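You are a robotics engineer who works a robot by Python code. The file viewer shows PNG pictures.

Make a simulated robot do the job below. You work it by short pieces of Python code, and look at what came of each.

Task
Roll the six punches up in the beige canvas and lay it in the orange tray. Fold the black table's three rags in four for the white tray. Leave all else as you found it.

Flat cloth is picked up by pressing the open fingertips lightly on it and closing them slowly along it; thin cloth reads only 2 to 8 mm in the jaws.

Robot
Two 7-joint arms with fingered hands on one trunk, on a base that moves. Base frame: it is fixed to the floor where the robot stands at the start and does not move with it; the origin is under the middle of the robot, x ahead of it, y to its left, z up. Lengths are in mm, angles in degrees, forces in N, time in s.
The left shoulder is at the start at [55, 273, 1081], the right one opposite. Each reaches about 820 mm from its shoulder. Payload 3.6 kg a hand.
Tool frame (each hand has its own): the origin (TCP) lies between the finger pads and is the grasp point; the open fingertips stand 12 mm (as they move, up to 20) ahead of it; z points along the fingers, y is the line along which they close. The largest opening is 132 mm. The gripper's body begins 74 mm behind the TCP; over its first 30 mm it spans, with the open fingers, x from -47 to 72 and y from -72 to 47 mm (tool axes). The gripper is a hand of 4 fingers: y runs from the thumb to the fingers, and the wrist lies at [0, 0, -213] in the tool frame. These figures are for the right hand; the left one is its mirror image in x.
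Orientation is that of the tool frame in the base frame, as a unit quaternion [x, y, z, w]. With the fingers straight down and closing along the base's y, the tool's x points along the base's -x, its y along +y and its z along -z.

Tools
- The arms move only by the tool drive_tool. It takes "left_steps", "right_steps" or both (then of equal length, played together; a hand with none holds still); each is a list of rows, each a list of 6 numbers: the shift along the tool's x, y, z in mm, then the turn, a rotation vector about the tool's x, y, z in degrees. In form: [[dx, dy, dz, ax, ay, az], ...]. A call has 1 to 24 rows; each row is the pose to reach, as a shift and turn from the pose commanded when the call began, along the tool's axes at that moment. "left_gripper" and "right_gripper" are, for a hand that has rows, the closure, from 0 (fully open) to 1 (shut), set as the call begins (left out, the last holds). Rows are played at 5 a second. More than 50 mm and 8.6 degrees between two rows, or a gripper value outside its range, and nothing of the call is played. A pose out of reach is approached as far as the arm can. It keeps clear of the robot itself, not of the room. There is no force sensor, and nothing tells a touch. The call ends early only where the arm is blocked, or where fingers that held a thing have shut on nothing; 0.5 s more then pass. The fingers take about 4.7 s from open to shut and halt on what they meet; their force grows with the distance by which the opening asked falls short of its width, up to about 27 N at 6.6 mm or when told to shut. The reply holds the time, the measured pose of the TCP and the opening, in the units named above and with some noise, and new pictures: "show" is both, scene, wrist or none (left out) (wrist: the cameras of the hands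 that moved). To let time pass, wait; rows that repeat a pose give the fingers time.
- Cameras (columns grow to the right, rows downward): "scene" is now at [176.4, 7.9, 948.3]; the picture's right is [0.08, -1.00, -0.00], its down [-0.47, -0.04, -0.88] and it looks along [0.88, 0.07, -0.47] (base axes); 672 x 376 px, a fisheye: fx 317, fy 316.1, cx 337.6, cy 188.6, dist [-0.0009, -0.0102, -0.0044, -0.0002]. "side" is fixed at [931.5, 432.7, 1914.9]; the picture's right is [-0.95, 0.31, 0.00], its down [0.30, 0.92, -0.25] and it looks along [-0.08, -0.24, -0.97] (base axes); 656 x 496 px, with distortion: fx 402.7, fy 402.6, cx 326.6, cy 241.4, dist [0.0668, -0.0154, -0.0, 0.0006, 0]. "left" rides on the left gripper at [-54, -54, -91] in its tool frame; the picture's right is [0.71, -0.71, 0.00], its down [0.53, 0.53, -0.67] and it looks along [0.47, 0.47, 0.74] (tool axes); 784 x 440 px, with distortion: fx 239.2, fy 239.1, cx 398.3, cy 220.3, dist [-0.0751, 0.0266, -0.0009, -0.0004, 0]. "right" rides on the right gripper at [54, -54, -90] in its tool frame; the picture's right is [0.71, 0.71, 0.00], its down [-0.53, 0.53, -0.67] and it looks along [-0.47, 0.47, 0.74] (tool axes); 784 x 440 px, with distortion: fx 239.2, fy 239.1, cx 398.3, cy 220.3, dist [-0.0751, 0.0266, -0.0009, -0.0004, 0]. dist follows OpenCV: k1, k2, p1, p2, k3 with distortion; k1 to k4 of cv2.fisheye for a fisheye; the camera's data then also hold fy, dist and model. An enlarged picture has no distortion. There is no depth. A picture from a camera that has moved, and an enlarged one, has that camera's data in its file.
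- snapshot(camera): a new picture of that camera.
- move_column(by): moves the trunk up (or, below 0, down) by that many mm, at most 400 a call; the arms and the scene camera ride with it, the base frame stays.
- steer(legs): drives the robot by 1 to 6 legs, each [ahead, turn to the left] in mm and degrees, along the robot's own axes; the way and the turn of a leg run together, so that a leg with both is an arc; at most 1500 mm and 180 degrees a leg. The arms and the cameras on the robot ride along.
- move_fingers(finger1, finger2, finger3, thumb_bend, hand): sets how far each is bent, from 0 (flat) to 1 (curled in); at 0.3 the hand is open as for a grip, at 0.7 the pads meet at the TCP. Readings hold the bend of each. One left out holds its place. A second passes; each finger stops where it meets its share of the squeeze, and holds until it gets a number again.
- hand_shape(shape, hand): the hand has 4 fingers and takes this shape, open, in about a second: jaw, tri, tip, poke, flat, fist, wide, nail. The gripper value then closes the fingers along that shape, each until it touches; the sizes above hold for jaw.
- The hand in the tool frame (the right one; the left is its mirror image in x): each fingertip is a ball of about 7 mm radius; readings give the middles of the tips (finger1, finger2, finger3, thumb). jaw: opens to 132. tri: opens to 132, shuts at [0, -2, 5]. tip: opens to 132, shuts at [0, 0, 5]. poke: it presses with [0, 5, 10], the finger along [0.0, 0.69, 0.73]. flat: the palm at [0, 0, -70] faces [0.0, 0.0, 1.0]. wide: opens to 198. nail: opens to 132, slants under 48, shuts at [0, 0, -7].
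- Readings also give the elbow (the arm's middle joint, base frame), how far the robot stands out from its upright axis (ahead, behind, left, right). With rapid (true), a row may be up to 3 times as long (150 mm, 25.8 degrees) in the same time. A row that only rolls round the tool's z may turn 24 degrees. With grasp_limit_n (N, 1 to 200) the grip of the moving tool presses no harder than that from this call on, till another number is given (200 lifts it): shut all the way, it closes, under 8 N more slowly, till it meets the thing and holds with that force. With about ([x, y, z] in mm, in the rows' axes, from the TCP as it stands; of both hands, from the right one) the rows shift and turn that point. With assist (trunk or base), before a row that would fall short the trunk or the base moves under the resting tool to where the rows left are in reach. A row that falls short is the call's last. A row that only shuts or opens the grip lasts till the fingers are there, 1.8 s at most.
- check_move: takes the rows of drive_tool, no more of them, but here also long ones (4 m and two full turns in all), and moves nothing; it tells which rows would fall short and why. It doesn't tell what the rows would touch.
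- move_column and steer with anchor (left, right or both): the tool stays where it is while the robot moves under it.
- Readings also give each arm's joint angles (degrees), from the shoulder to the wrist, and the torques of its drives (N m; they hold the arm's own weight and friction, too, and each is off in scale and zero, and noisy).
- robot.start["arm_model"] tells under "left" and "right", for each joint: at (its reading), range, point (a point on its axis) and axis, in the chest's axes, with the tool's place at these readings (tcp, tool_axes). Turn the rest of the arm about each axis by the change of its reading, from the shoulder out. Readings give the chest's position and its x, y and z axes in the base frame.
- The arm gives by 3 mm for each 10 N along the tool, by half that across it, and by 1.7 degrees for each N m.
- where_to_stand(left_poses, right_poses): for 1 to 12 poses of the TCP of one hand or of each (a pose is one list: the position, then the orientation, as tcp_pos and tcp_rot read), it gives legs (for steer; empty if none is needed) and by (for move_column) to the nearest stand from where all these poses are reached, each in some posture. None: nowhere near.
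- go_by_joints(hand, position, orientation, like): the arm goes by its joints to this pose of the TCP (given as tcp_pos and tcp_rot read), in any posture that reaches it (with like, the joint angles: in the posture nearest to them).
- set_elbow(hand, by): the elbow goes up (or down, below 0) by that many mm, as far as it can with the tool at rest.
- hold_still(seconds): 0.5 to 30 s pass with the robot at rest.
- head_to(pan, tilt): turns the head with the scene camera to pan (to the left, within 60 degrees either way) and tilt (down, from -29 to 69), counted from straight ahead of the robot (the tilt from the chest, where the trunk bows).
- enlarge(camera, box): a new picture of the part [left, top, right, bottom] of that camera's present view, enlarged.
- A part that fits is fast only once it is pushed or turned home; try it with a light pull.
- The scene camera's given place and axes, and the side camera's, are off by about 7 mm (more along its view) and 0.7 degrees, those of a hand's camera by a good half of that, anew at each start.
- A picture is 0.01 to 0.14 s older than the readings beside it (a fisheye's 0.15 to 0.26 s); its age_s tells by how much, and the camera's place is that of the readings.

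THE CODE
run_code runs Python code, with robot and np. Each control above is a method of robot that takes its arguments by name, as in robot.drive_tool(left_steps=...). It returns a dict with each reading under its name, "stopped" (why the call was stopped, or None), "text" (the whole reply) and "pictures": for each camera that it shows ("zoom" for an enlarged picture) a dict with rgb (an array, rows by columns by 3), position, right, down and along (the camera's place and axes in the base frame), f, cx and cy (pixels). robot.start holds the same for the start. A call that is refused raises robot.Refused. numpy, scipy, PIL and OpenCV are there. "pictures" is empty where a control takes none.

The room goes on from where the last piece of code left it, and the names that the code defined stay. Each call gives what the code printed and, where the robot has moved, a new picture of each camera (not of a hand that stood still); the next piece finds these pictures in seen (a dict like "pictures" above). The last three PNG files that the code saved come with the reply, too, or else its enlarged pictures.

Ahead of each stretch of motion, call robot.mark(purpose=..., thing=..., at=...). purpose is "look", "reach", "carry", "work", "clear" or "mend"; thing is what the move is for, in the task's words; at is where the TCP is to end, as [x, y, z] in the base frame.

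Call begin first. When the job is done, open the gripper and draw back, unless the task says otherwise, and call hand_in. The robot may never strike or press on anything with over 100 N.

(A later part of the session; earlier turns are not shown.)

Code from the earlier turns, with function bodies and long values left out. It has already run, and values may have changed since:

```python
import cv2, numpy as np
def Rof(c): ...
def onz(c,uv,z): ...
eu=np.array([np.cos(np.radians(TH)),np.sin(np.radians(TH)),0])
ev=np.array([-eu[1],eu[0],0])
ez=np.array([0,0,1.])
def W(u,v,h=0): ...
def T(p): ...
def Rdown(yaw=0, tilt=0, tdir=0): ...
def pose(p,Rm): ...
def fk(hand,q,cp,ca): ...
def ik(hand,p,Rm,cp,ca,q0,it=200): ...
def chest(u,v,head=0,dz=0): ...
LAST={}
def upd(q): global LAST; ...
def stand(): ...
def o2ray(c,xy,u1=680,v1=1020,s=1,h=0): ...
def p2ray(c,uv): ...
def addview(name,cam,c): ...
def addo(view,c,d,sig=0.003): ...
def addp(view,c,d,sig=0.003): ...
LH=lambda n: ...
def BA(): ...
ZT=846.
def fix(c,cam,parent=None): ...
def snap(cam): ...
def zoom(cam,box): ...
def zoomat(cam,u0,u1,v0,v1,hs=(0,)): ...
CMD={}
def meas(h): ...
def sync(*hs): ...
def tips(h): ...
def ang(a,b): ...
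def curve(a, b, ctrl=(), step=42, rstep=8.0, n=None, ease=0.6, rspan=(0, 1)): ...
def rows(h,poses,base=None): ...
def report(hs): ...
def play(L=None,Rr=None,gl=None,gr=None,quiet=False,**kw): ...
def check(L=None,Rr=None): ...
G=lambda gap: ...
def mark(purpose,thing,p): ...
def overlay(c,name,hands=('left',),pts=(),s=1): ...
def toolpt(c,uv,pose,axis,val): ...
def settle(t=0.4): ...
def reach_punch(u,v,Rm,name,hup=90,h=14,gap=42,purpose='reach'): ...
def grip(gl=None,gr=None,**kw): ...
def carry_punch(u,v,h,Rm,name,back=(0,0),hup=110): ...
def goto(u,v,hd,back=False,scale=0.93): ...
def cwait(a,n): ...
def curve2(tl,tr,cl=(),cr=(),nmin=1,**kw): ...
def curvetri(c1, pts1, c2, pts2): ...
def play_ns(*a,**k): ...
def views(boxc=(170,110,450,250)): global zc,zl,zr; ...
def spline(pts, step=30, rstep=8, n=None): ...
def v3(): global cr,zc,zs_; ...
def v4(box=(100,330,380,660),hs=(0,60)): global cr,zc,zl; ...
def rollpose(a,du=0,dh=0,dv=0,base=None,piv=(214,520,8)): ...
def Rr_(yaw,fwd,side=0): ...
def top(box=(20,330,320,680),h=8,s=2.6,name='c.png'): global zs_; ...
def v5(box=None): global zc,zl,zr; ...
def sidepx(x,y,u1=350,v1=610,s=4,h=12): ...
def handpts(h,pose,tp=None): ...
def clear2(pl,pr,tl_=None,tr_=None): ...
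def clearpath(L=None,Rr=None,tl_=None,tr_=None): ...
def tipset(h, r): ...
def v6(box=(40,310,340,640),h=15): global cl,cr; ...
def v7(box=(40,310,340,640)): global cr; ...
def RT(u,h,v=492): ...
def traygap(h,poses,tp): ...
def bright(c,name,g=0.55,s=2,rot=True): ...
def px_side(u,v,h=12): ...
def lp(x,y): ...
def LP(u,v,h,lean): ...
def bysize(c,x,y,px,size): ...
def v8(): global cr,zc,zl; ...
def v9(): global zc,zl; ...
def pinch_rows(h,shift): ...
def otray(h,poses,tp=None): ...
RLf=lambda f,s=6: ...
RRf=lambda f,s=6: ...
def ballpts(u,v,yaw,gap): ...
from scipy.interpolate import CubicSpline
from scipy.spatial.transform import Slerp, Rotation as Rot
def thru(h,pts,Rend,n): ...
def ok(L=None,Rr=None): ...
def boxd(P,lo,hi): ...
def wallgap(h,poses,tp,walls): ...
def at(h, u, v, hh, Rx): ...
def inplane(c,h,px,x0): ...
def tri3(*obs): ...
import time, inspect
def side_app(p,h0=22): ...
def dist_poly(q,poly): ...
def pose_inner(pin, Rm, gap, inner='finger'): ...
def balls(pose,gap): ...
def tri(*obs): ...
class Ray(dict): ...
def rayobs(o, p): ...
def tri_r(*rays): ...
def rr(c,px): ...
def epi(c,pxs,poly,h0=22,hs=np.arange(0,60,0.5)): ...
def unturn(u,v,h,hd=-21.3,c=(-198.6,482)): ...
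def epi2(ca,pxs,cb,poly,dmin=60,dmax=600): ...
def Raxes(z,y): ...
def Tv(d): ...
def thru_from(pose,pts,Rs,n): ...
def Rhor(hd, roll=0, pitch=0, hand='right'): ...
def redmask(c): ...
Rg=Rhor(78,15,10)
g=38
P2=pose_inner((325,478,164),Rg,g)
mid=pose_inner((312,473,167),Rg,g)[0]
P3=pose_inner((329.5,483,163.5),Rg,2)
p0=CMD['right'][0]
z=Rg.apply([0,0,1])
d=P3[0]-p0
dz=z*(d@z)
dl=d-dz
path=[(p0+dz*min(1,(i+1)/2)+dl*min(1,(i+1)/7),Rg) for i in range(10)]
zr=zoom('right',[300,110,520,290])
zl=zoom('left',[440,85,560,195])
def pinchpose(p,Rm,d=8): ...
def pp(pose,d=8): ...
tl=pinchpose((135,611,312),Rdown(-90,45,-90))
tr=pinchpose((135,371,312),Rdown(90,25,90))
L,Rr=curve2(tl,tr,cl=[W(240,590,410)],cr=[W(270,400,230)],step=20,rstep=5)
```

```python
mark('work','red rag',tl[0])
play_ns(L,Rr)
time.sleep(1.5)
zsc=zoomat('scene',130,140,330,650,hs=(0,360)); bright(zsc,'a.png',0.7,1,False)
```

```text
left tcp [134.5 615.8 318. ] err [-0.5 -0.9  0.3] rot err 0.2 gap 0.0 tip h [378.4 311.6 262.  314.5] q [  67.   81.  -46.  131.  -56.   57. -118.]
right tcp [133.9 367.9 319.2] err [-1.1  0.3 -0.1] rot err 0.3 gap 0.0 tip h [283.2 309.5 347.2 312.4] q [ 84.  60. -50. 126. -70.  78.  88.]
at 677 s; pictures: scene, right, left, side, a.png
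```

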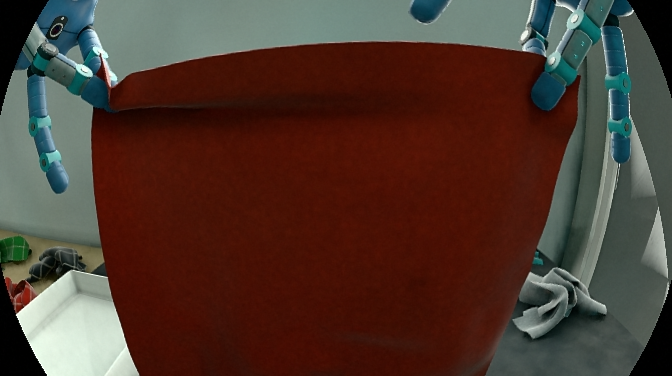

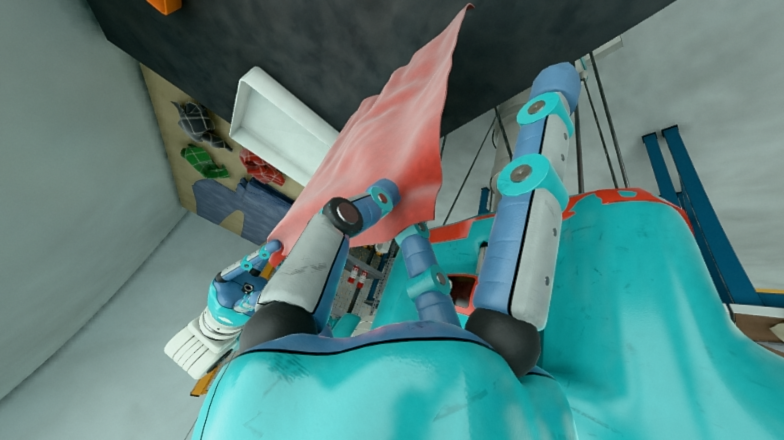

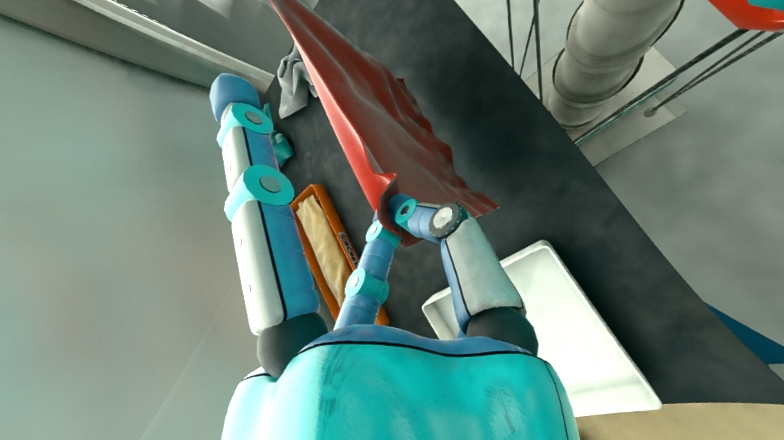

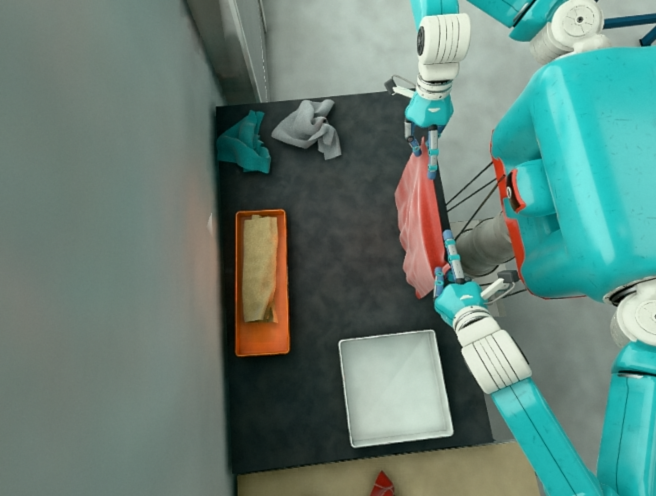

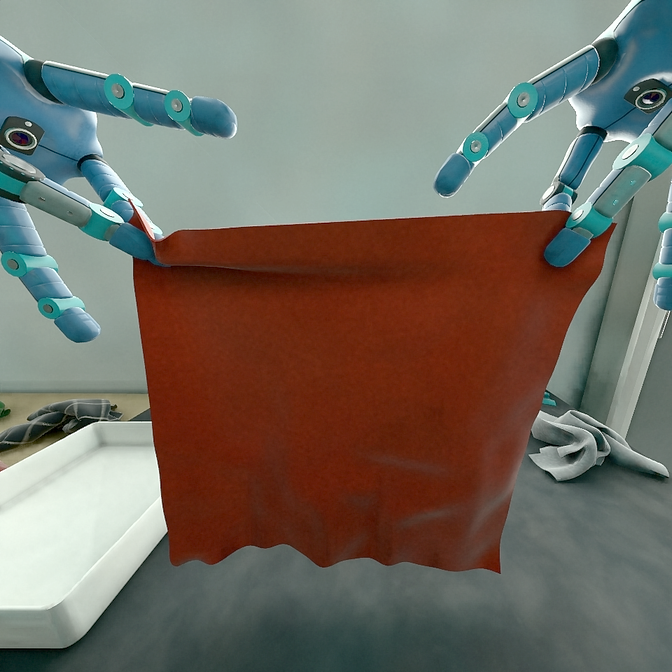

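```python
cl_=snap('left'); cr_=snap('right'); cs_=snap('side')
print('K4',tri_r(rr(zsc,(173,564)),rr(cl_,(499,207))))
print('K3',tri_r(rr(zsc,(500,572)),rr(cl_,(402,79))),tri_r(rr(zsc,(500,572)),rr(cr_,(471,5))))
def onu(c,px,u):
    o,d=rr(c,px); t=(u-T(o)[0])/(d@eu); return T(o+t*d)
for px in [(135,200),(180,230),(370,220),(545,210),(617,224),(250,545),(325,566),(420,560)]: print(px,onu(zsc,px,135))
```

```text
K4 (array([123.4, 634. ,  68.7]), [2.2, 2.2])
K3 (array([136. , 359.5,  42.3]), [2.8, 2.8]) (array([135.7, 365.2,  43.7]), [3.7, 3.7])
(135, 200) [135.  610.1 335.4]
(180, 230) [135.  587.6 319.7]
(370, 220) [135.  476.3 325.1]
(545, 210) [135.  376.8 330.3]
(617, 224) [135.  334.2 323. ]
(250, 545) [135.  579.5  69.7]
(325, 566) [135.  516.1  45.4]
(420, 560) [135.  432.7  53.9]
at 677 s; pictures: none, as the robot has not moved
```

```python
def Rfw(f,Rm): return Rot.from_rotvec(np.radians(f)*np.cross(eu,ez))*Rm
def pairpath(keys,n,vc,span):
    # keys: (u,h of right pinch, du,dh of left against right, RL, RR); first key is the present pose
    K=np.array([k[:4] for k in keys],float); d=np.r_[0,np.cumsum(np.linalg.norm(np.diff(K[:,:2],axis=0),axis=1)+8)]; t=d/d[-1]
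    cs_=CubicSpline(t,K,bc_type='natural'); sl=Slerp(t,Rot.concatenate([k[4] for k in keys])); sr=Slerp(t,Rot.concatenate([k[5] for k in keys]))
    L=[];Rr=[]
    a,b=pp(CMD['left']),pp(CMD['right']); v0=(a[1]+b[1])/2; s0=np.linalg.norm(a-b)
    for x in np.linspace(0,1,n+1)[1:]:
        x=min(1,0.5*x+0.5*(3*x*x-2*x**3)); u,h,du,dh=cs_(x); w=min(1,x*2.5); s=s0+(span-s0)*w; v=v0+(vc-v0)*w
        dv=np.sqrt(s*s-du*du-dh*dh)/2
        L.append(pinchpose((u+du,v+dv,h+dh),sl(x))); Rr.append(pinchpose((u,v-dv,h),sr(x)))
    return L,Rr
def key0():
    a,b=pp(CMD['left']),pp(CMD['right']); return (b[0],b[2],a[0]-b[0],a[2]-b[2],CMD['left'][1],CMD['right'][1])
RLa=Rdown(-90,42,-90); RRa=Rdown(90,18,90)
keys=[key0(),(138,290,0,-24,RLa,RRa),(172,258,0,-25,RLa,RRa),(235,205,0,-25,RLa,RRa),(300,145,0,-25,Rdown(-90,38,-90),Rdown(90,14,90))]
L,Rr=pairpath(keys,18,497,239)
for a,b in zip(L,Rr): print(pp(a),pp(b))
print(ok(L,Rr)[:300],min(clearpath(L,Rr)))
```

```text
[135.1 611.4 297.3] [135.1 371.6 305.4]
[135.9 611.7 279.9] [135.9 372.5 297.3]
[138.8 612.  263.2] [138.8 373.6 288.3]
[145.5 612.5 250.3] [145.5 374.7 279.1]
[155.8 613.4 241.5] [155.8 375.6 269.9]
[168.7 614.4 234.7] [168.7 376.5 260.4]
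[182.1 615.4 226.9] [182.1 377.5 250.4]
[195.4 616.  217.1] [195.4 378.  239.8]
[208.5 615.9 205.7] [208.5 378.1 228.7]
[221.2 615.9 193.5] [221.2 378.1 217.5]
[233.6 615.8 181.3] [233.6 378.2 206.2]
[245.7 615.8 169.7] [245.7 378.2 195.2]
[257.2 615.8 158.8] [257.2 378.2 184.6]
[268.  615.8 148.9] [268.  378.2 174.6]
[277.9 615.8 139.9] [277.9 378.2 165.5]
[286.7 615.8 132. ] [286.7 378.2 157.4]
[294.1 615.8 125.3] [294.1 378.2 150.5]
[300.  615.8 120. ] [300.  378.2 145. ]
every row is in reach
left fingertips at the last pose, as now bent (base frame): [[827.0, 288.0, 1025.0], [845.0, 347.0, 966.0], [853.0, 409.0, 924.0], [839.0, 351.0, 970.0]]
right fingertips at the last pose, as now bent (base frame): [[773.0, 35.0, 978.0], [786.0, 118.0, 989.0], [805.0, 187.0, 10 90
at 677 s; pictures: scene, side
```

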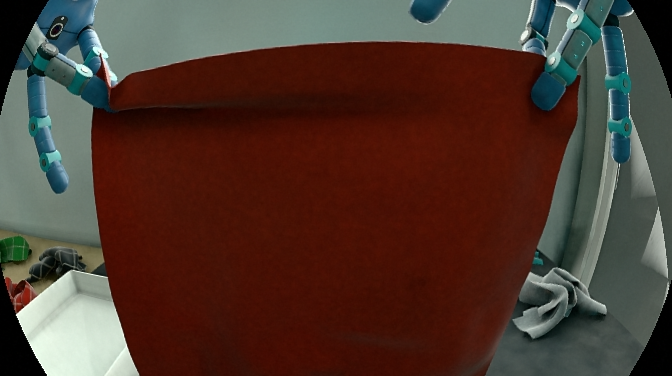

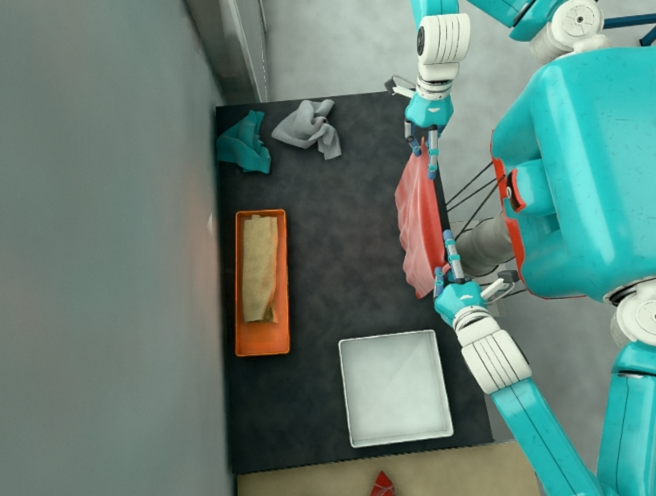

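```python
keys=[key0(),(138,287,0,-22,RLa,RRa),(166,266,0,-25,RLa,RRa),(206,243,0,-25,RLa,RRa),(256,200,0,-25,RLa,RRa),(310,146,0,-25,Rdown(-90,38,-90),Rdown(90,14,90))]
L,Rr=pairpath(keys,18,497,239)
mark('work','red rag',L[-1][0])
upd(robot.head_to(pan=0,tilt=40))
play_ns(L,Rr)
top((100,420,300,680),h=4,s=2.4,name='a.png')
zsc=zoomat('scene',150,320,330,650,hs=(0,170)); bright(zsc,'b.png',0.7,1,False)
```

```text
left tcp [309.7 619.8 126.7] err [-0.3 -1.  -0.6] rot err 0.4 gap 0.0 tip h [179.7 119.6  77.  123. ] q [  62.   53.  -62.   88.  -71.   61. -144.]
right tcp [309.7 378.  153.8] err [-0.3  1.8  0. ] rot err 0.3 gap 0.0 tip h [133.1 143.5 167.8 146.5] q [ 78.  39. -68.  85. -88.  78.  60.]
at 683 s; pictures: scene, right, left, side, a.png, b.png
```

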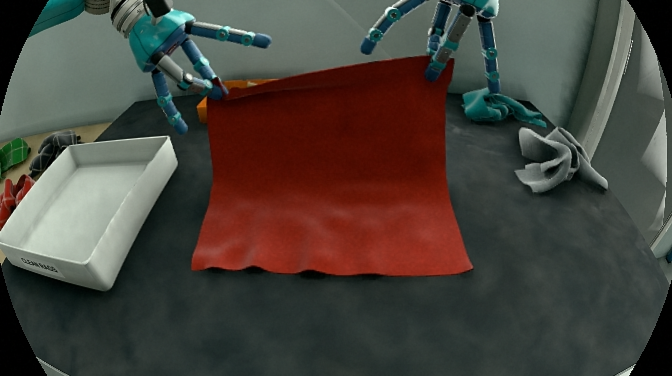

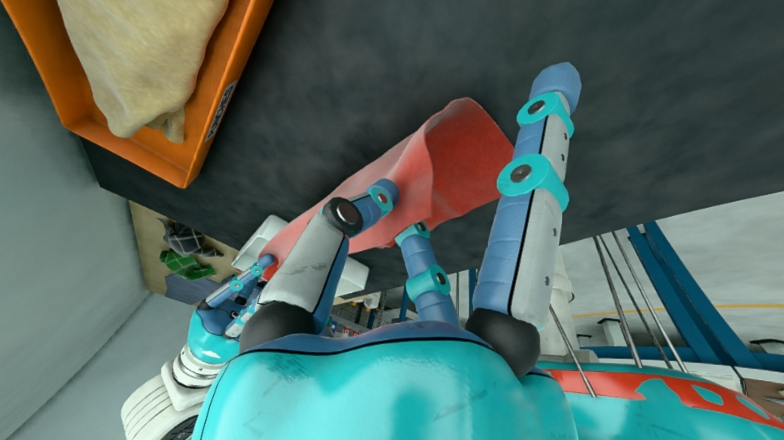

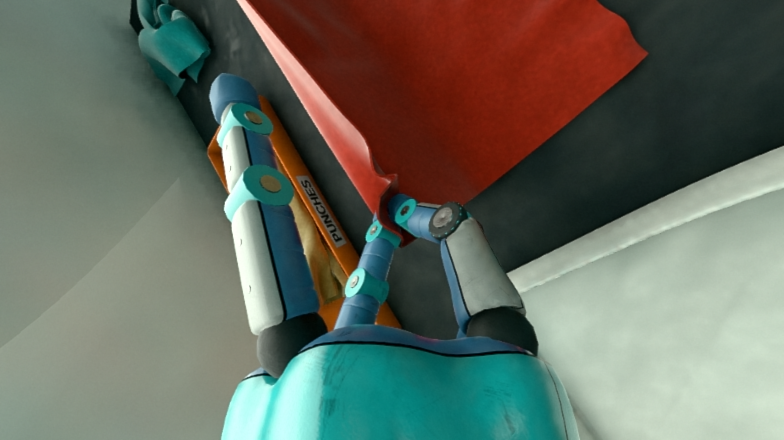

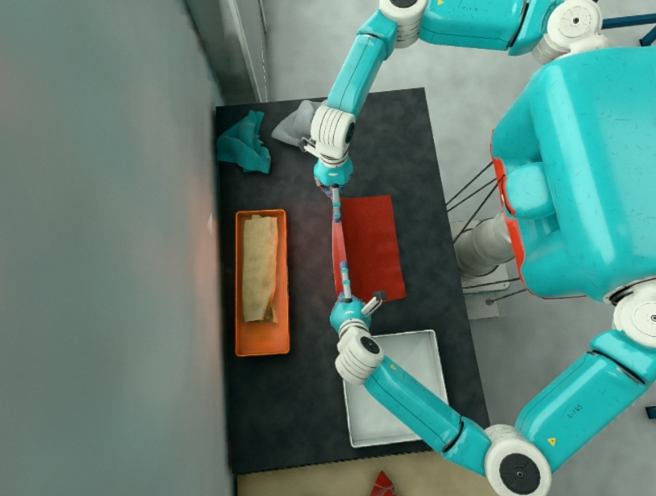

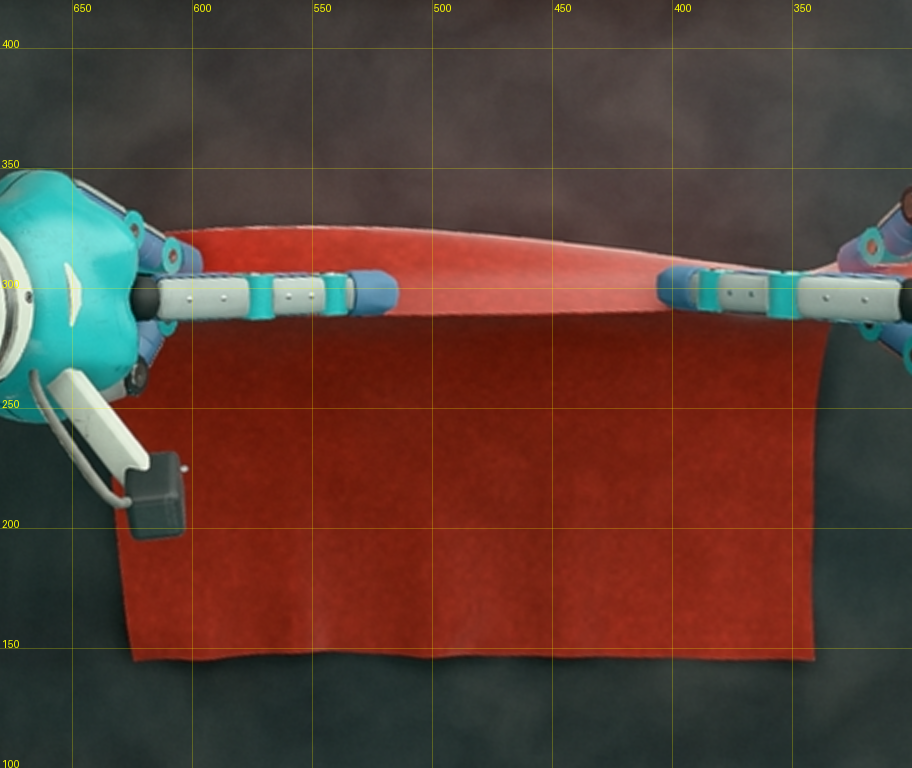

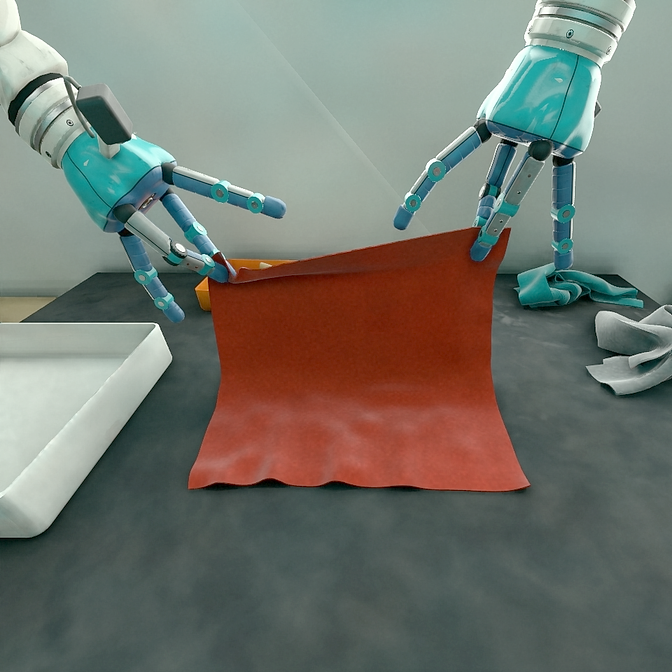

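```python
RLe=Rfw(30,Rdown(-90,25,-90)); RRe=Rfw(30,Rdown(90,8,90))
keys=[key0(),(272,134,5,-16,Rfw(8,Rdown(-90,34,-90)),Rfw(8,Rdown(90,12,90))),(228,104,9,-8,Rfw(18,Rdown(-90,30,-90)),Rfw(18,Rdown(90,10,90))),(193,66,12,2,Rfw(26,Rdown(-90,27,-90)),Rfw(26,Rdown(90,9,90))),(171,32,14,11,RLe,RRe)]
L,Rr=pairpath(keys,14,497,239)
def lowest(h,pose,tp=None):
    tp=LAST[h+'_fingertips'] if tp is None else tp
    return np.round([T(pose[0]+pose[1].apply(t))[2] for t in tp],0)
for a,b in zip(L,Rr): print(pp(a),pp(b),lowest('left',a),lowest('right',b))
print(ok(L,Rr)[:300],min(clearpath(L,Rr)))
```

```text
[303.5 615.9 121. ] [302.5 378.1 144.1] [179. 120.  79. 124.] [132. 141. 165. 145.]
[295.1 616.  120.8] [292.7 378.  141.4] [177. 120.  80. 123.] [130. 139. 162. 142.]
[285.  616.1 119.7] [281.1 377.9 137.7] [175. 119.  80. 122.] [127. 135. 157. 139.]
[273.8 616.2 117. ] [268.4 377.8 132.3] [170. 117.  79. 120.] [123. 129. 151. 134.]
[261.7 616.3 111.9] [255.  377.7 124.7] [163. 112.  76. 114.] [116. 121. 142. 127.]
[249.4 616.3 104.7] [241.5 377.7 115.2] [154. 105.  70. 107.] [107. 111. 132. 117.]
[237.3 616.3  96.2] [228.3 377.7 104.3] [143.  97.  64.  99.] [ 98. 100. 120. 107.]
[226.  616.4  87.4] [216.  377.6  92.6] [133.  88.  57.  90.] [ 86.  88. 108.  95.]
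[215.7 616.4  78.7] [204.8 377.6  80.6] [122.  80.  49.  81.] [75. 76. 95. 84.]
[206.9 616.4  70. ] [195.1 377.6  68.8] [112.  71.  42.  72.] [64. 64. 82. 72.]
[199.5 616.3  61.8] [187.  377.7  57.5] [102.  63.  35.  64.] [53. 53. 71. 61.]
[193.5 616.3  54.3] [180.3 377.7  47.3] [93. 56. 29. 56.] [43. 43. 60. 51.]
[188.6 616.2  47.9] [175.  377.8  38.6] [86. 49. 23. 50.] [35. 34. 51. 42.]
[185.  616.2  43. ] [171.  377.8  32. ] [80. 44. 19. 45.] [28. 27. 44. 36.]
every row is in reach
left fingertips at the last pose, as now bent (base frame): [[691.0, 305.0, 927.0], [732.0, 371.0, 891.0], [756.0, 438.0, 865.0], [725.0, 375.0, 892.0]]
right fingertips at the last pose, as now bent (base frame): [[649.0, 60.0, 874.0], [661.0, 144.0, 874.0], [673.0, 217.0, 891 83
at 683 s; pictures: scene, side
```

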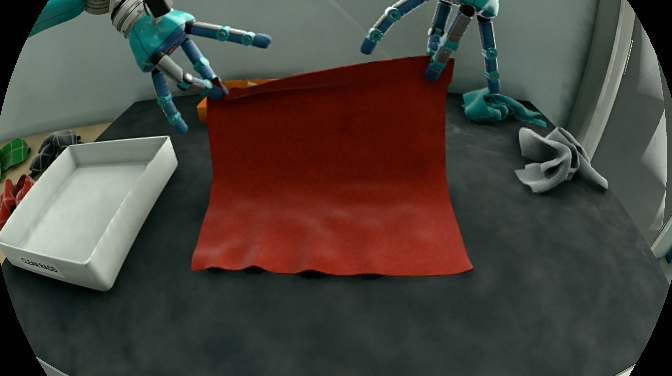

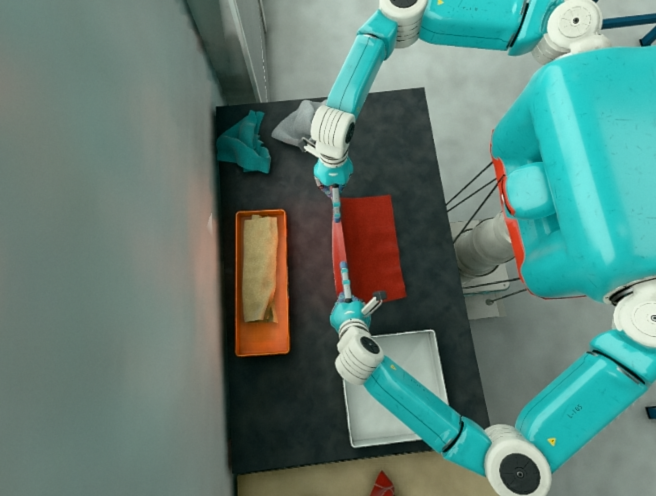

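```python
top((60,360,680,980),h=47,s=3,name='a.png')
for Rm in [RLe,Rfw(30,Rdown(-110,25,-110)),Rfw(30,Rdown(-70,25,-70)),Rfw(30,Rdown(-90,15,-90))]:
    ps=pinchpose((185,614,43),Rm)
    print([T(ps[0]+Rm.apply(t)).tolist() for t in ([95,0,-8],[87,0,-2],[60,0,-45],[35,0,-74],[-95,0,-8])])
```

```text
[[197.82390513639004, 706.861131956333, 20.788344752328953], [198.85235545053723, 697.0749600895956, 19.007016555165933], [173.66139149574985, 690.7772350944562, 62.63904601649392], [155.2372003119597, 680.3754700090202, 94.55068123518117], [157.6751702710237, 534.6626524193694, 90.32799339875567]]
[[225.32919902468066, 701.2609204571926, 36.66853358287335], [223.45900350536422, 692.0649269682767, 33.213671433474815], [196.40266516659455, 686.1470012626053, 75.76872649207121], [174.8974905874435, 676.3725393686725, 105.90155511807791], [134.17559606220533, 539.4472799257547, 76.76050790345289]]
[[170.3186112480993, 701.2609204571927, 4.908155921784555], [174.24570739570999, 692.0649269682768, 4.800361676857051], [150.9201178249049, 686.1470012626052, 49.50936554091675], [135.57691003647562, 676.3725393686725, 83.19980735228432], [181.1747444798418, 539.4472799257547, 103.89547889405844]]
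[[189.56649803205724, 709.904058219102, 35.0905933958137], [191.4289993305143, 700.6237373381742, 31.864646517722917], [167.16753695641532, 685.6729589677777, 73.886732015583], [149.92637441144237, 669.0305656185242, 103.74930152502975], [164.9786887473178, 526.3781512241789, 77.67792832379621]]
at 683 s; pictures: a.png
```

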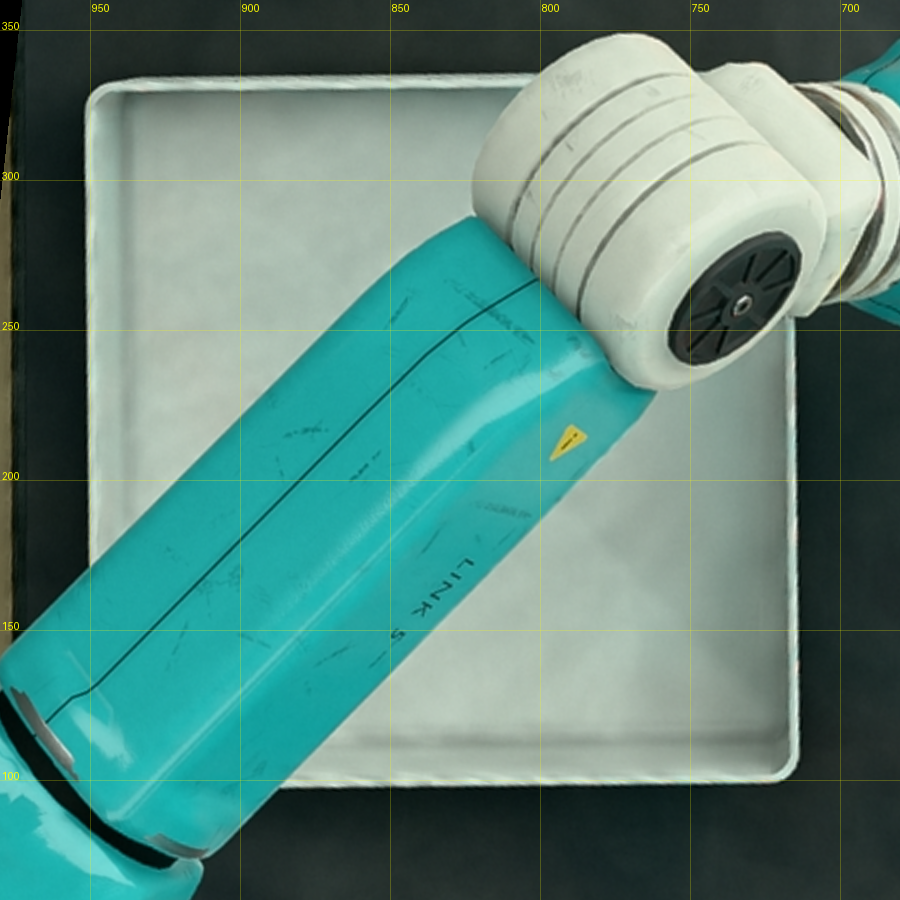

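```python
RLe=Rfw(30,Rdown(-116,25,-100))
keys=[key0(),(272,134,5,-16,Rfw(8,Rdown(-96,34,-92)),Rfw(8,Rdown(90,12,90))),(228,104,9,-8,Rfw(18,Rdown(-106,30,-96)),Rfw(18,Rdown(90,10,90))),(193,66,12,0,Rfw(26,Rdown(-113,27,-99)),Rfw(26,Rdown(90,9,90))),(171,32,14,5,RLe,RRe)]
L,Rr=pairpath(keys,14,493,239)
ps=L[-1]; print([T(ps[0]+RLe.apply(t)).round(0).tolist() for t in ([95,0,-8],[87,0,-2],[60,0,-45],[35,0,-74],[-95,0,-8])])
print(ok(L,Rr)[:300],min(clearpath(L,Rr)))
```

```text
[[233.0, 696.0, 37.0], [231.0, 687.0, 33.0], [199.0, 683.0, 72.0], [173.0, 675.0, 99.0], [125.0, 542.0, 63.0]]
every row is in reach
left fingertips at the last pose, as now bent (base frame): [[663.0, 315.0, 902.0], [730.0, 366.0, 885.0], [780.0, 422.0, 876.0], [725.0, 371.0, 886.0]]
right fingertips at the last pose, as now bent (base frame): [[648.0, 56.0, 874.0], [660.0, 140.0, 874.0], [672.0, 213.0, 891 87
at 683 s; pictures: scene, side
```

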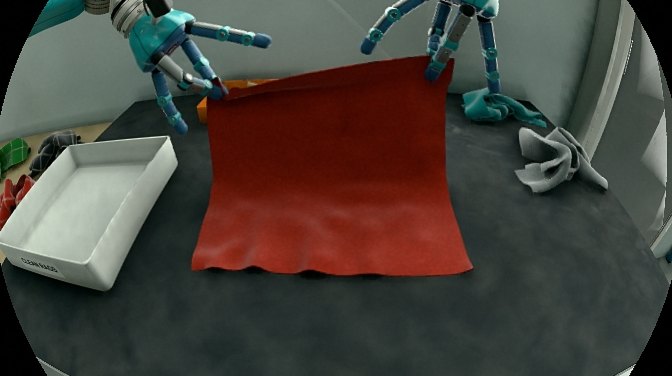

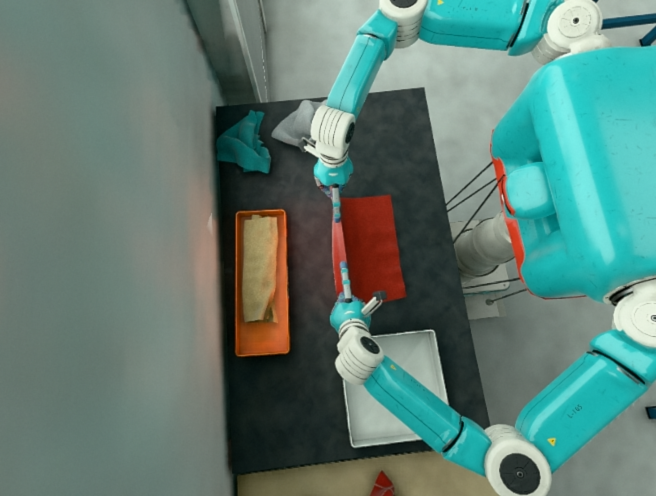

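```python
mark('work','red rag',L[-1][0])
play_ns(L,Rr)
top((100,330,310,680),h=10,s=2.6,name='a.png')
zsc=zoomat('scene',130,300,330,650,hs=(0,60)); bright(zsc,'b.png',0.7,1,False)
```

```text
left tcp [181.8 614.2  44.1] err [-0.1 -1.4  0.5] rot err 0.2 gap 0.0 tip h [56.2 39.3 30.1 39.9] q [  48.   60.  -74.  130. -144.   53. -122.]
right tcp [166.8 373.3  39.2] err [-0.2  0.7  0.3] rot err 0.2 gap 0.0 tip h [28.8 27.6 44.1 36.1] q [  64.   39.  -89.  130. -151.   83.  108.]
at 686 s; pictures: scene, right, left, side, a.png, b.png
```

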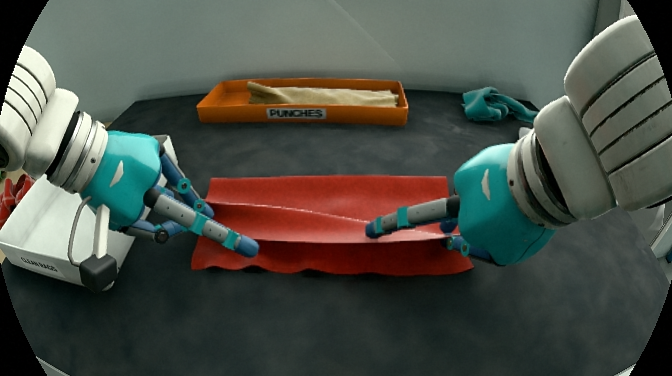

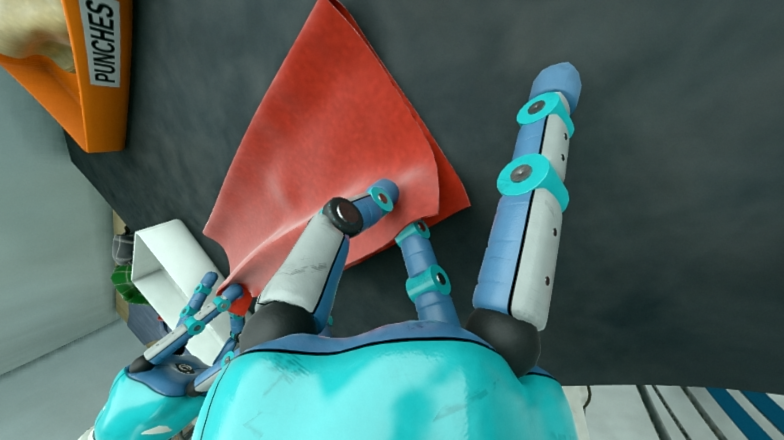

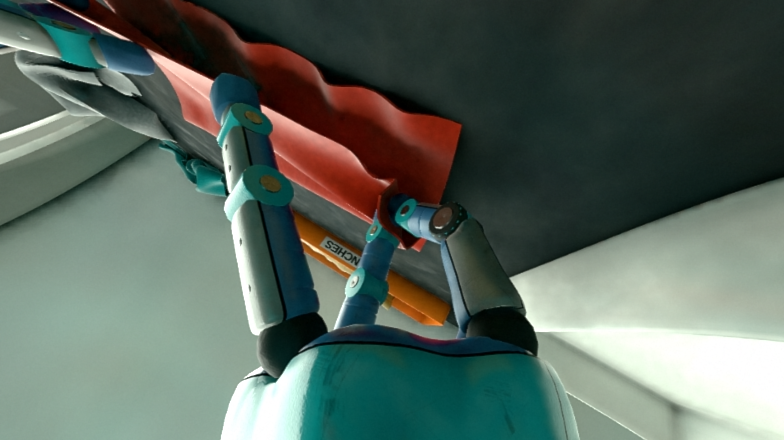

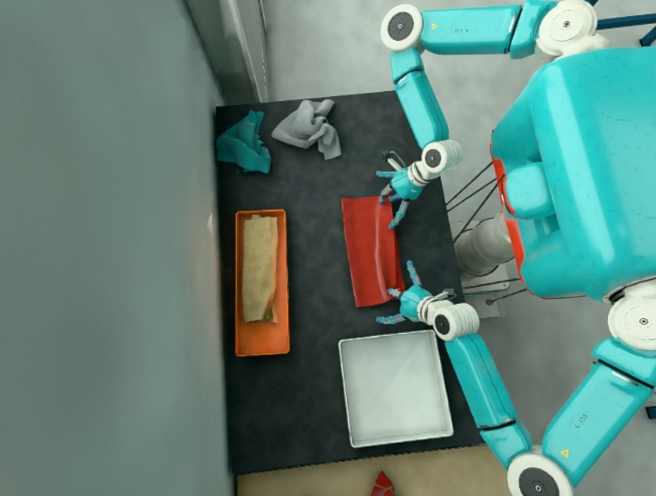

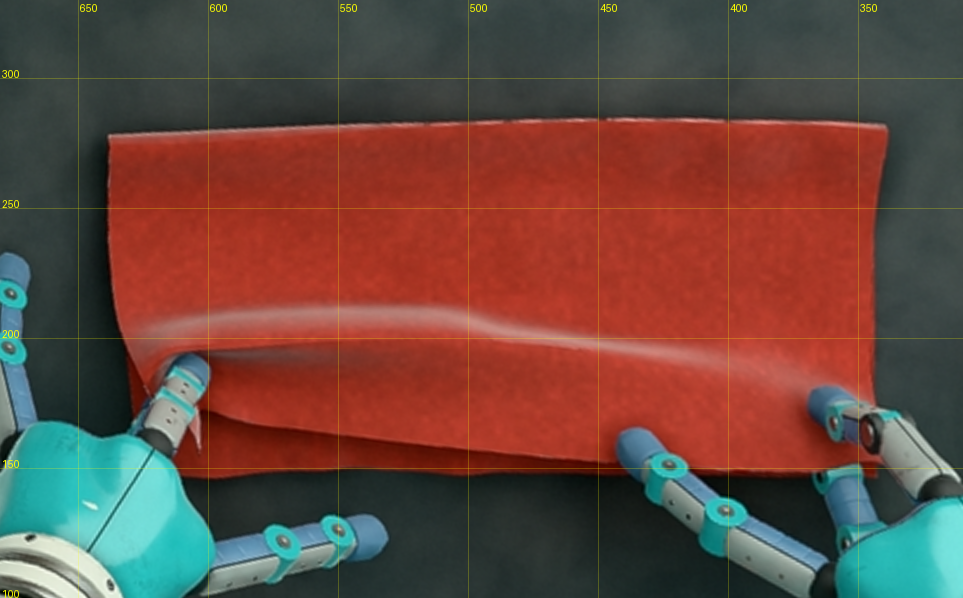

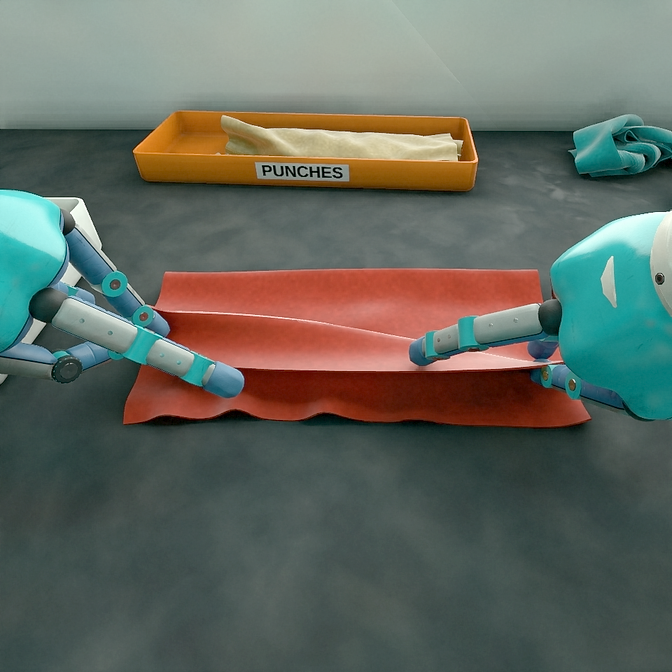

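```python
def seg(a,b,n):
    sl=Slerp([0,1],Rot.concatenate([a[1],b[1]])); return [(a[0]+(b[0]-a[0])*(i+1)/n,sl((i+1)/n)) for i in range(n)]
pl,Rl=CMD['left']; pr,Rr0=CMD['right']
L0=[(pl+d[0]*eu+d[1]*ev+d[2]*ez,Rl) for d in [(0,-2,0),(0,-4,1),(-1,-5,2),(-4,-5,5),(-10,-3,13),(-18,0,26)]]
R0=[(pr+d[0]*eu+d[1]*ev+d[2]*ez,Rr0) for d in [(0,0,0),(0,0,0),(-1,0,1),(-4,-1,4),(-10,-2,12),(-18,-4,25)]]
tl=(W(212,770,175),Rdown(0)); tr=(W(212,358,70),Rdown(180))
L1=curve(L0[-1],tl,ctrl=[W(150,630,170)],n=16); R1=curve(R0[-1],tr,ctrl=[W(140,355,120)],n=16,rspan=(0.1,1))
L=L0+L1; Rr=R0+R1
wt=[(np.array([98,714,0]),np.array([334,718,47])),(np.array([98,947,0]),np.array([334,951,47])),(np.array([98,714,0]),np.array([102,951,47])),(np.array([330,714,0]),np.array([334,951,47]))]
tpo=tipset('left',[95,27,95,27])
print([g[0] for g in wallgap('left',L,tpo,wt)]); print([lowest('right',x,tipset('right',[95,32,95,32])).min() for x in Rr])
print(ok(L,Rr)[:300],min(clearpath(L,Rr)))
```

```text
[10, 12, 13, 13, 11, 12, 15, 23, 32, 43, 55, 66, 77, 83, 89, 94, 100, 104, 106, 108, 110, 113]
[np.float64(17.0), np.float64(17.0), np.float64(18.0), np.float64(21.0), np.float64(29.0), np.float64(42.0), np.float64(55.0), np.float64(60.0), np.float64(66.0), np.float64(71.0), np.float64(74.0), np.float64(76.0), np.float64(76.0), np.float64(76.0), np.float64(75.0), np.float64(74.0), np.float64(72.0), np.float64(71.0), np.float64(69.0), np.float64(67.0), np.float64(66.0), np.float64(64.0)]
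every row is in reach
left fingertips at the last pose, as now bent (base frame): [[868.0, 500.0, 1022.0], [786.0, 523.0, 1013.0], [712.0, 533.0, 1017.0], [785.0, 517.0, 1018.0]]
right fingertips at the last pose, as now bent (base frame): [[783.0, 98.0, 915.0], [699.0, 110.0, 906.0], [627.0, 131.0, 85
at 686 s; pictures: scene, side
```

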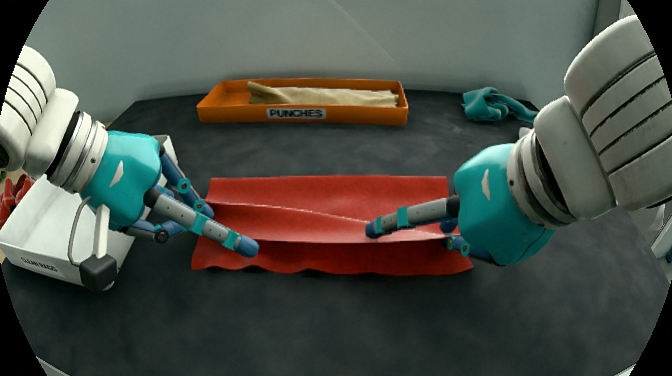

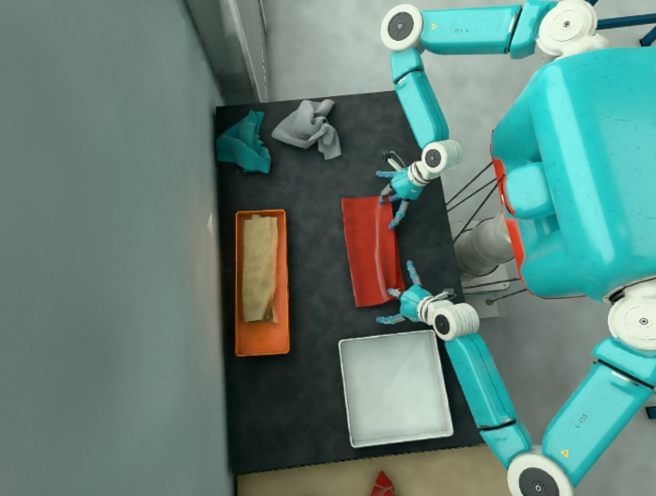

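```python
mark('clear','red rag',tl[0])
play_ns(L,Rr,gl=G(60),gr=G(48))
top((100,330,290,680),h=5,s=2.5,name='a.png')
zr=zoom('right',[220,40,580,330]); bright(zr,'b.png',0.7,1,False)
```

```text
Traceback (most recent call last):
  File "code313", line 2, in <module>
    play_ns(L,Rr,gl=G(60),gr=G(48))
    ~~~~~~~^^^^^^^^^^^^^^^^^^^^^^^^
  File "code50", line 3, in play_ns
    try: return play(*a,**k)
                ~~~~^^^^^^^^
  File "code12", line 56, in play
    q=upd(robot.drive_tool(**a,**kw))
          ~~~~~~~~~~~~~~~~^^^^^^^^^^
Refused: row 14 steps farther than a row can; nothing moved
at 686 s; pictures: scene, side
```

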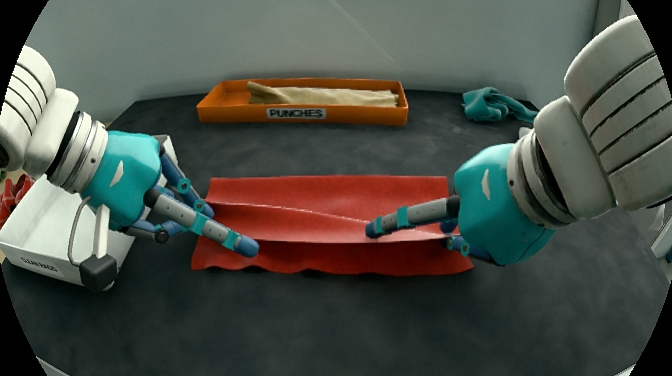

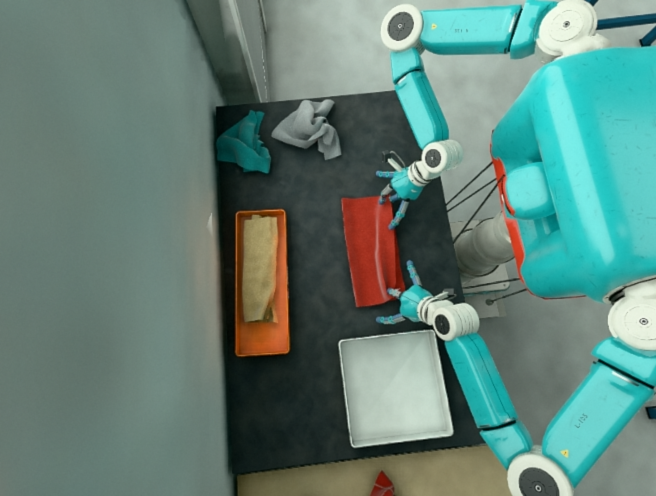

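```python
def steps(h,path):
    q=[CMD[h]]+list(path); return round(max(np.linalg.norm(a[0]-b[0]) for a,b in zip(q,q[1:])),1),round(max(ang(a[1],b[1]) for a,b in zip(q,q[1:])),1)
L1=curve(L0[-1],tl,ctrl=[W(150,630,170)],n=18,ease=0.3); R1=curve(R0[-1],tr,ctrl=[W(140,355,120)],n=18,ease=0.3,rspan=(0.05,1))
L=L0+L1; Rr=R0+R1; print(steps('left',L),steps('right',Rr),min(g[0] for g in wallgap('left',L,tpo,wt)))
play_ns(L,Rr,gl=G(60),gr=G(48))
top((100,330,290,680),h=5,s=2.5,name='a.png')
zr=zoom('right',[220,40,580,330]); bright(zr,'b.png',0.7,1,False)
```

```text
(np.float64(15.6), np.float64(7.3)) (np.float64(15.4), np.float64(5.4)) 10
left tcp [212.4 769.9 175.5] err [ 0.4 -0.1  0.5] rot err 0.3 gap 60.0 tip h [180.9 171.3 183.  170.1] q [ 56.  67. -46. 115. -93. 100. -33.]
right tcp [212.2 358.2  70.6] err [0.2 0.2 0.6] rot err 0.0 gap 50.0 tip h [80.5 65.4 79.8 66.2] q [ 87.  39. -94. 104. -93.  68.  -7.]
at 691 s; pictures: scene, right, left, side, a.png, b.png
```

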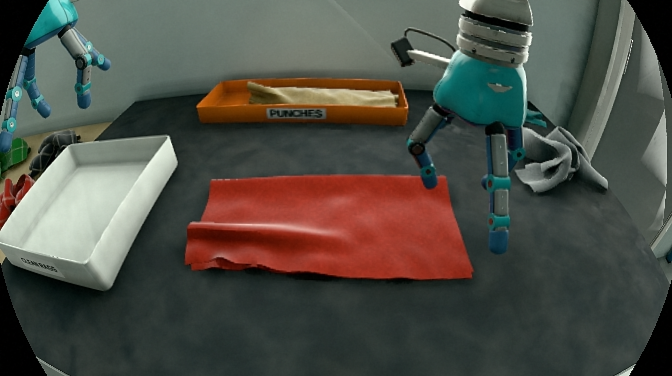

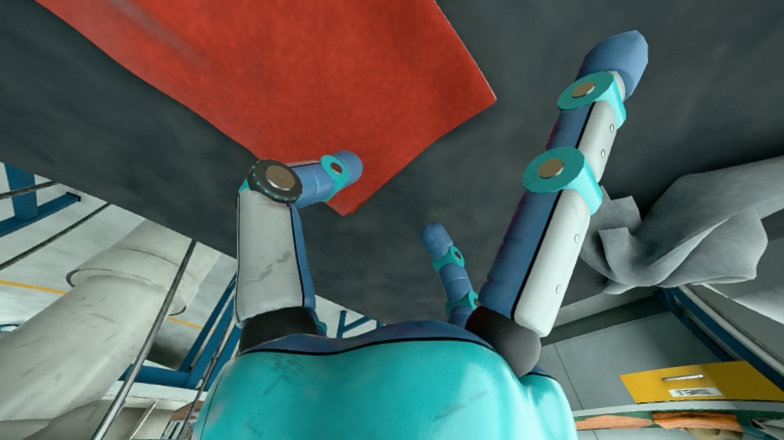

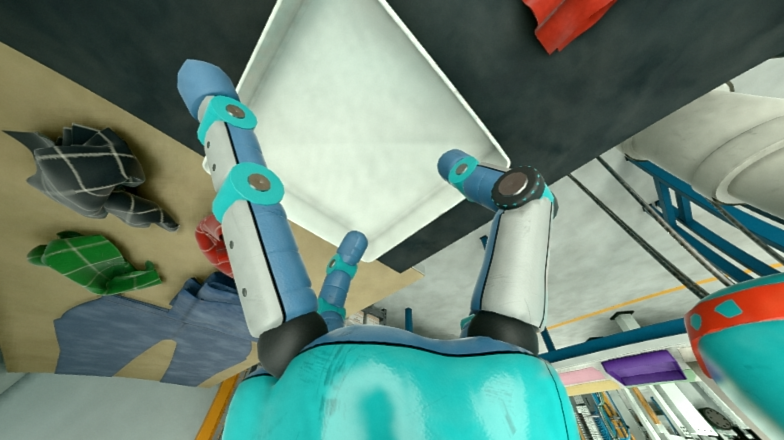

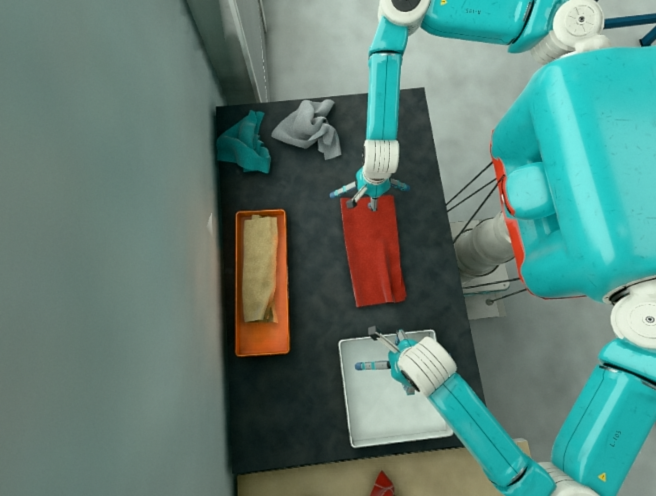

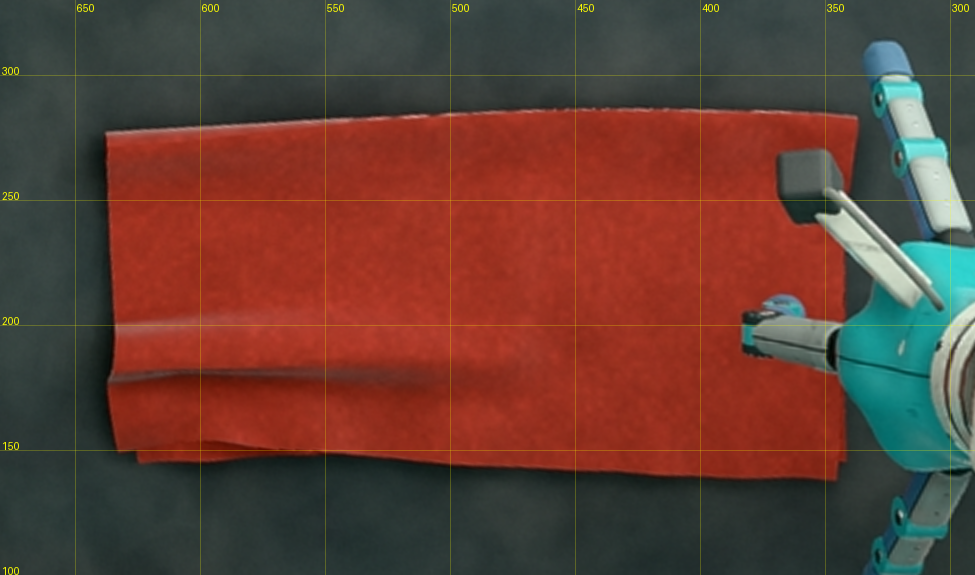

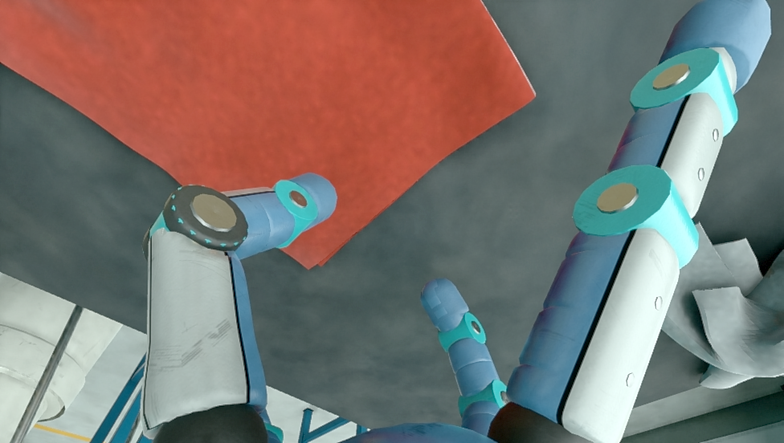

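```python
for px in [(320,267),(360,232),(400,198),(440,162),(490,125),(535,96),(310,268)]: print(T(onz(zr,px,ZT+7)))
print(LAST['right_fingertips'])
```

```text
[143.8 347.9   7. ]
[179.5 347.9   7. ]
[209.5 347.5   7. ]
[235.9 347.8   7. ]
[262.2 345.4   7. ]
[282.1 342.    7. ]
[139.  351.7   7. ]
[[95.8, -0.1, -9.9], [0.5, 31.3, 5.2], [-95.8, 0.9, -9.2], [0.0, -30.3, 4.4]]
at 691 s; pictures: none, as the robot has not moved
```

```python
def pose_ball(h,i,pt,Rm,tp=None):
    tp=np.array(LAST[h+'_fingertips'] if tp is None else tp,float)
    return (W(*pt)-Rm.apply(tp[i]),Rm)
Rq=Rdown(180,4.5,90)
ps=pose_ball('right',1,(212,337.5,9.0),Rq)
path=curve(CMD['right'],ps,ctrl=[ps[0]+30*ez],step=14)
mark('reach','red rag',ps[0])
play(None,path)
print(T(tips('right')))
zr=zoom('right',[270,110,520,300]); bright(zr,'b.png',0.7,1,False)
zsc=zoomat('scene',170,260,310,430,hs=(0,40)); bright(zsc,'a.png',0.7,1,False)
```

```text
right tcp [211.  368.3  17.8] err [-0.5  0.   1.2] rot err 0.1 gap 50.4 tip h [27.9 10.2 26.7 15.8] q [ 81.  37. -97. 101. -98.  60.  -8.]
[[306.8 367.6  27.9]
 [211.5 337.5  10.2]
 [115.2 366.8  26.7]
 [211.  398.9  15.8]]
at 693 s; pictures: scene, right, side, b.png, a.png
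```

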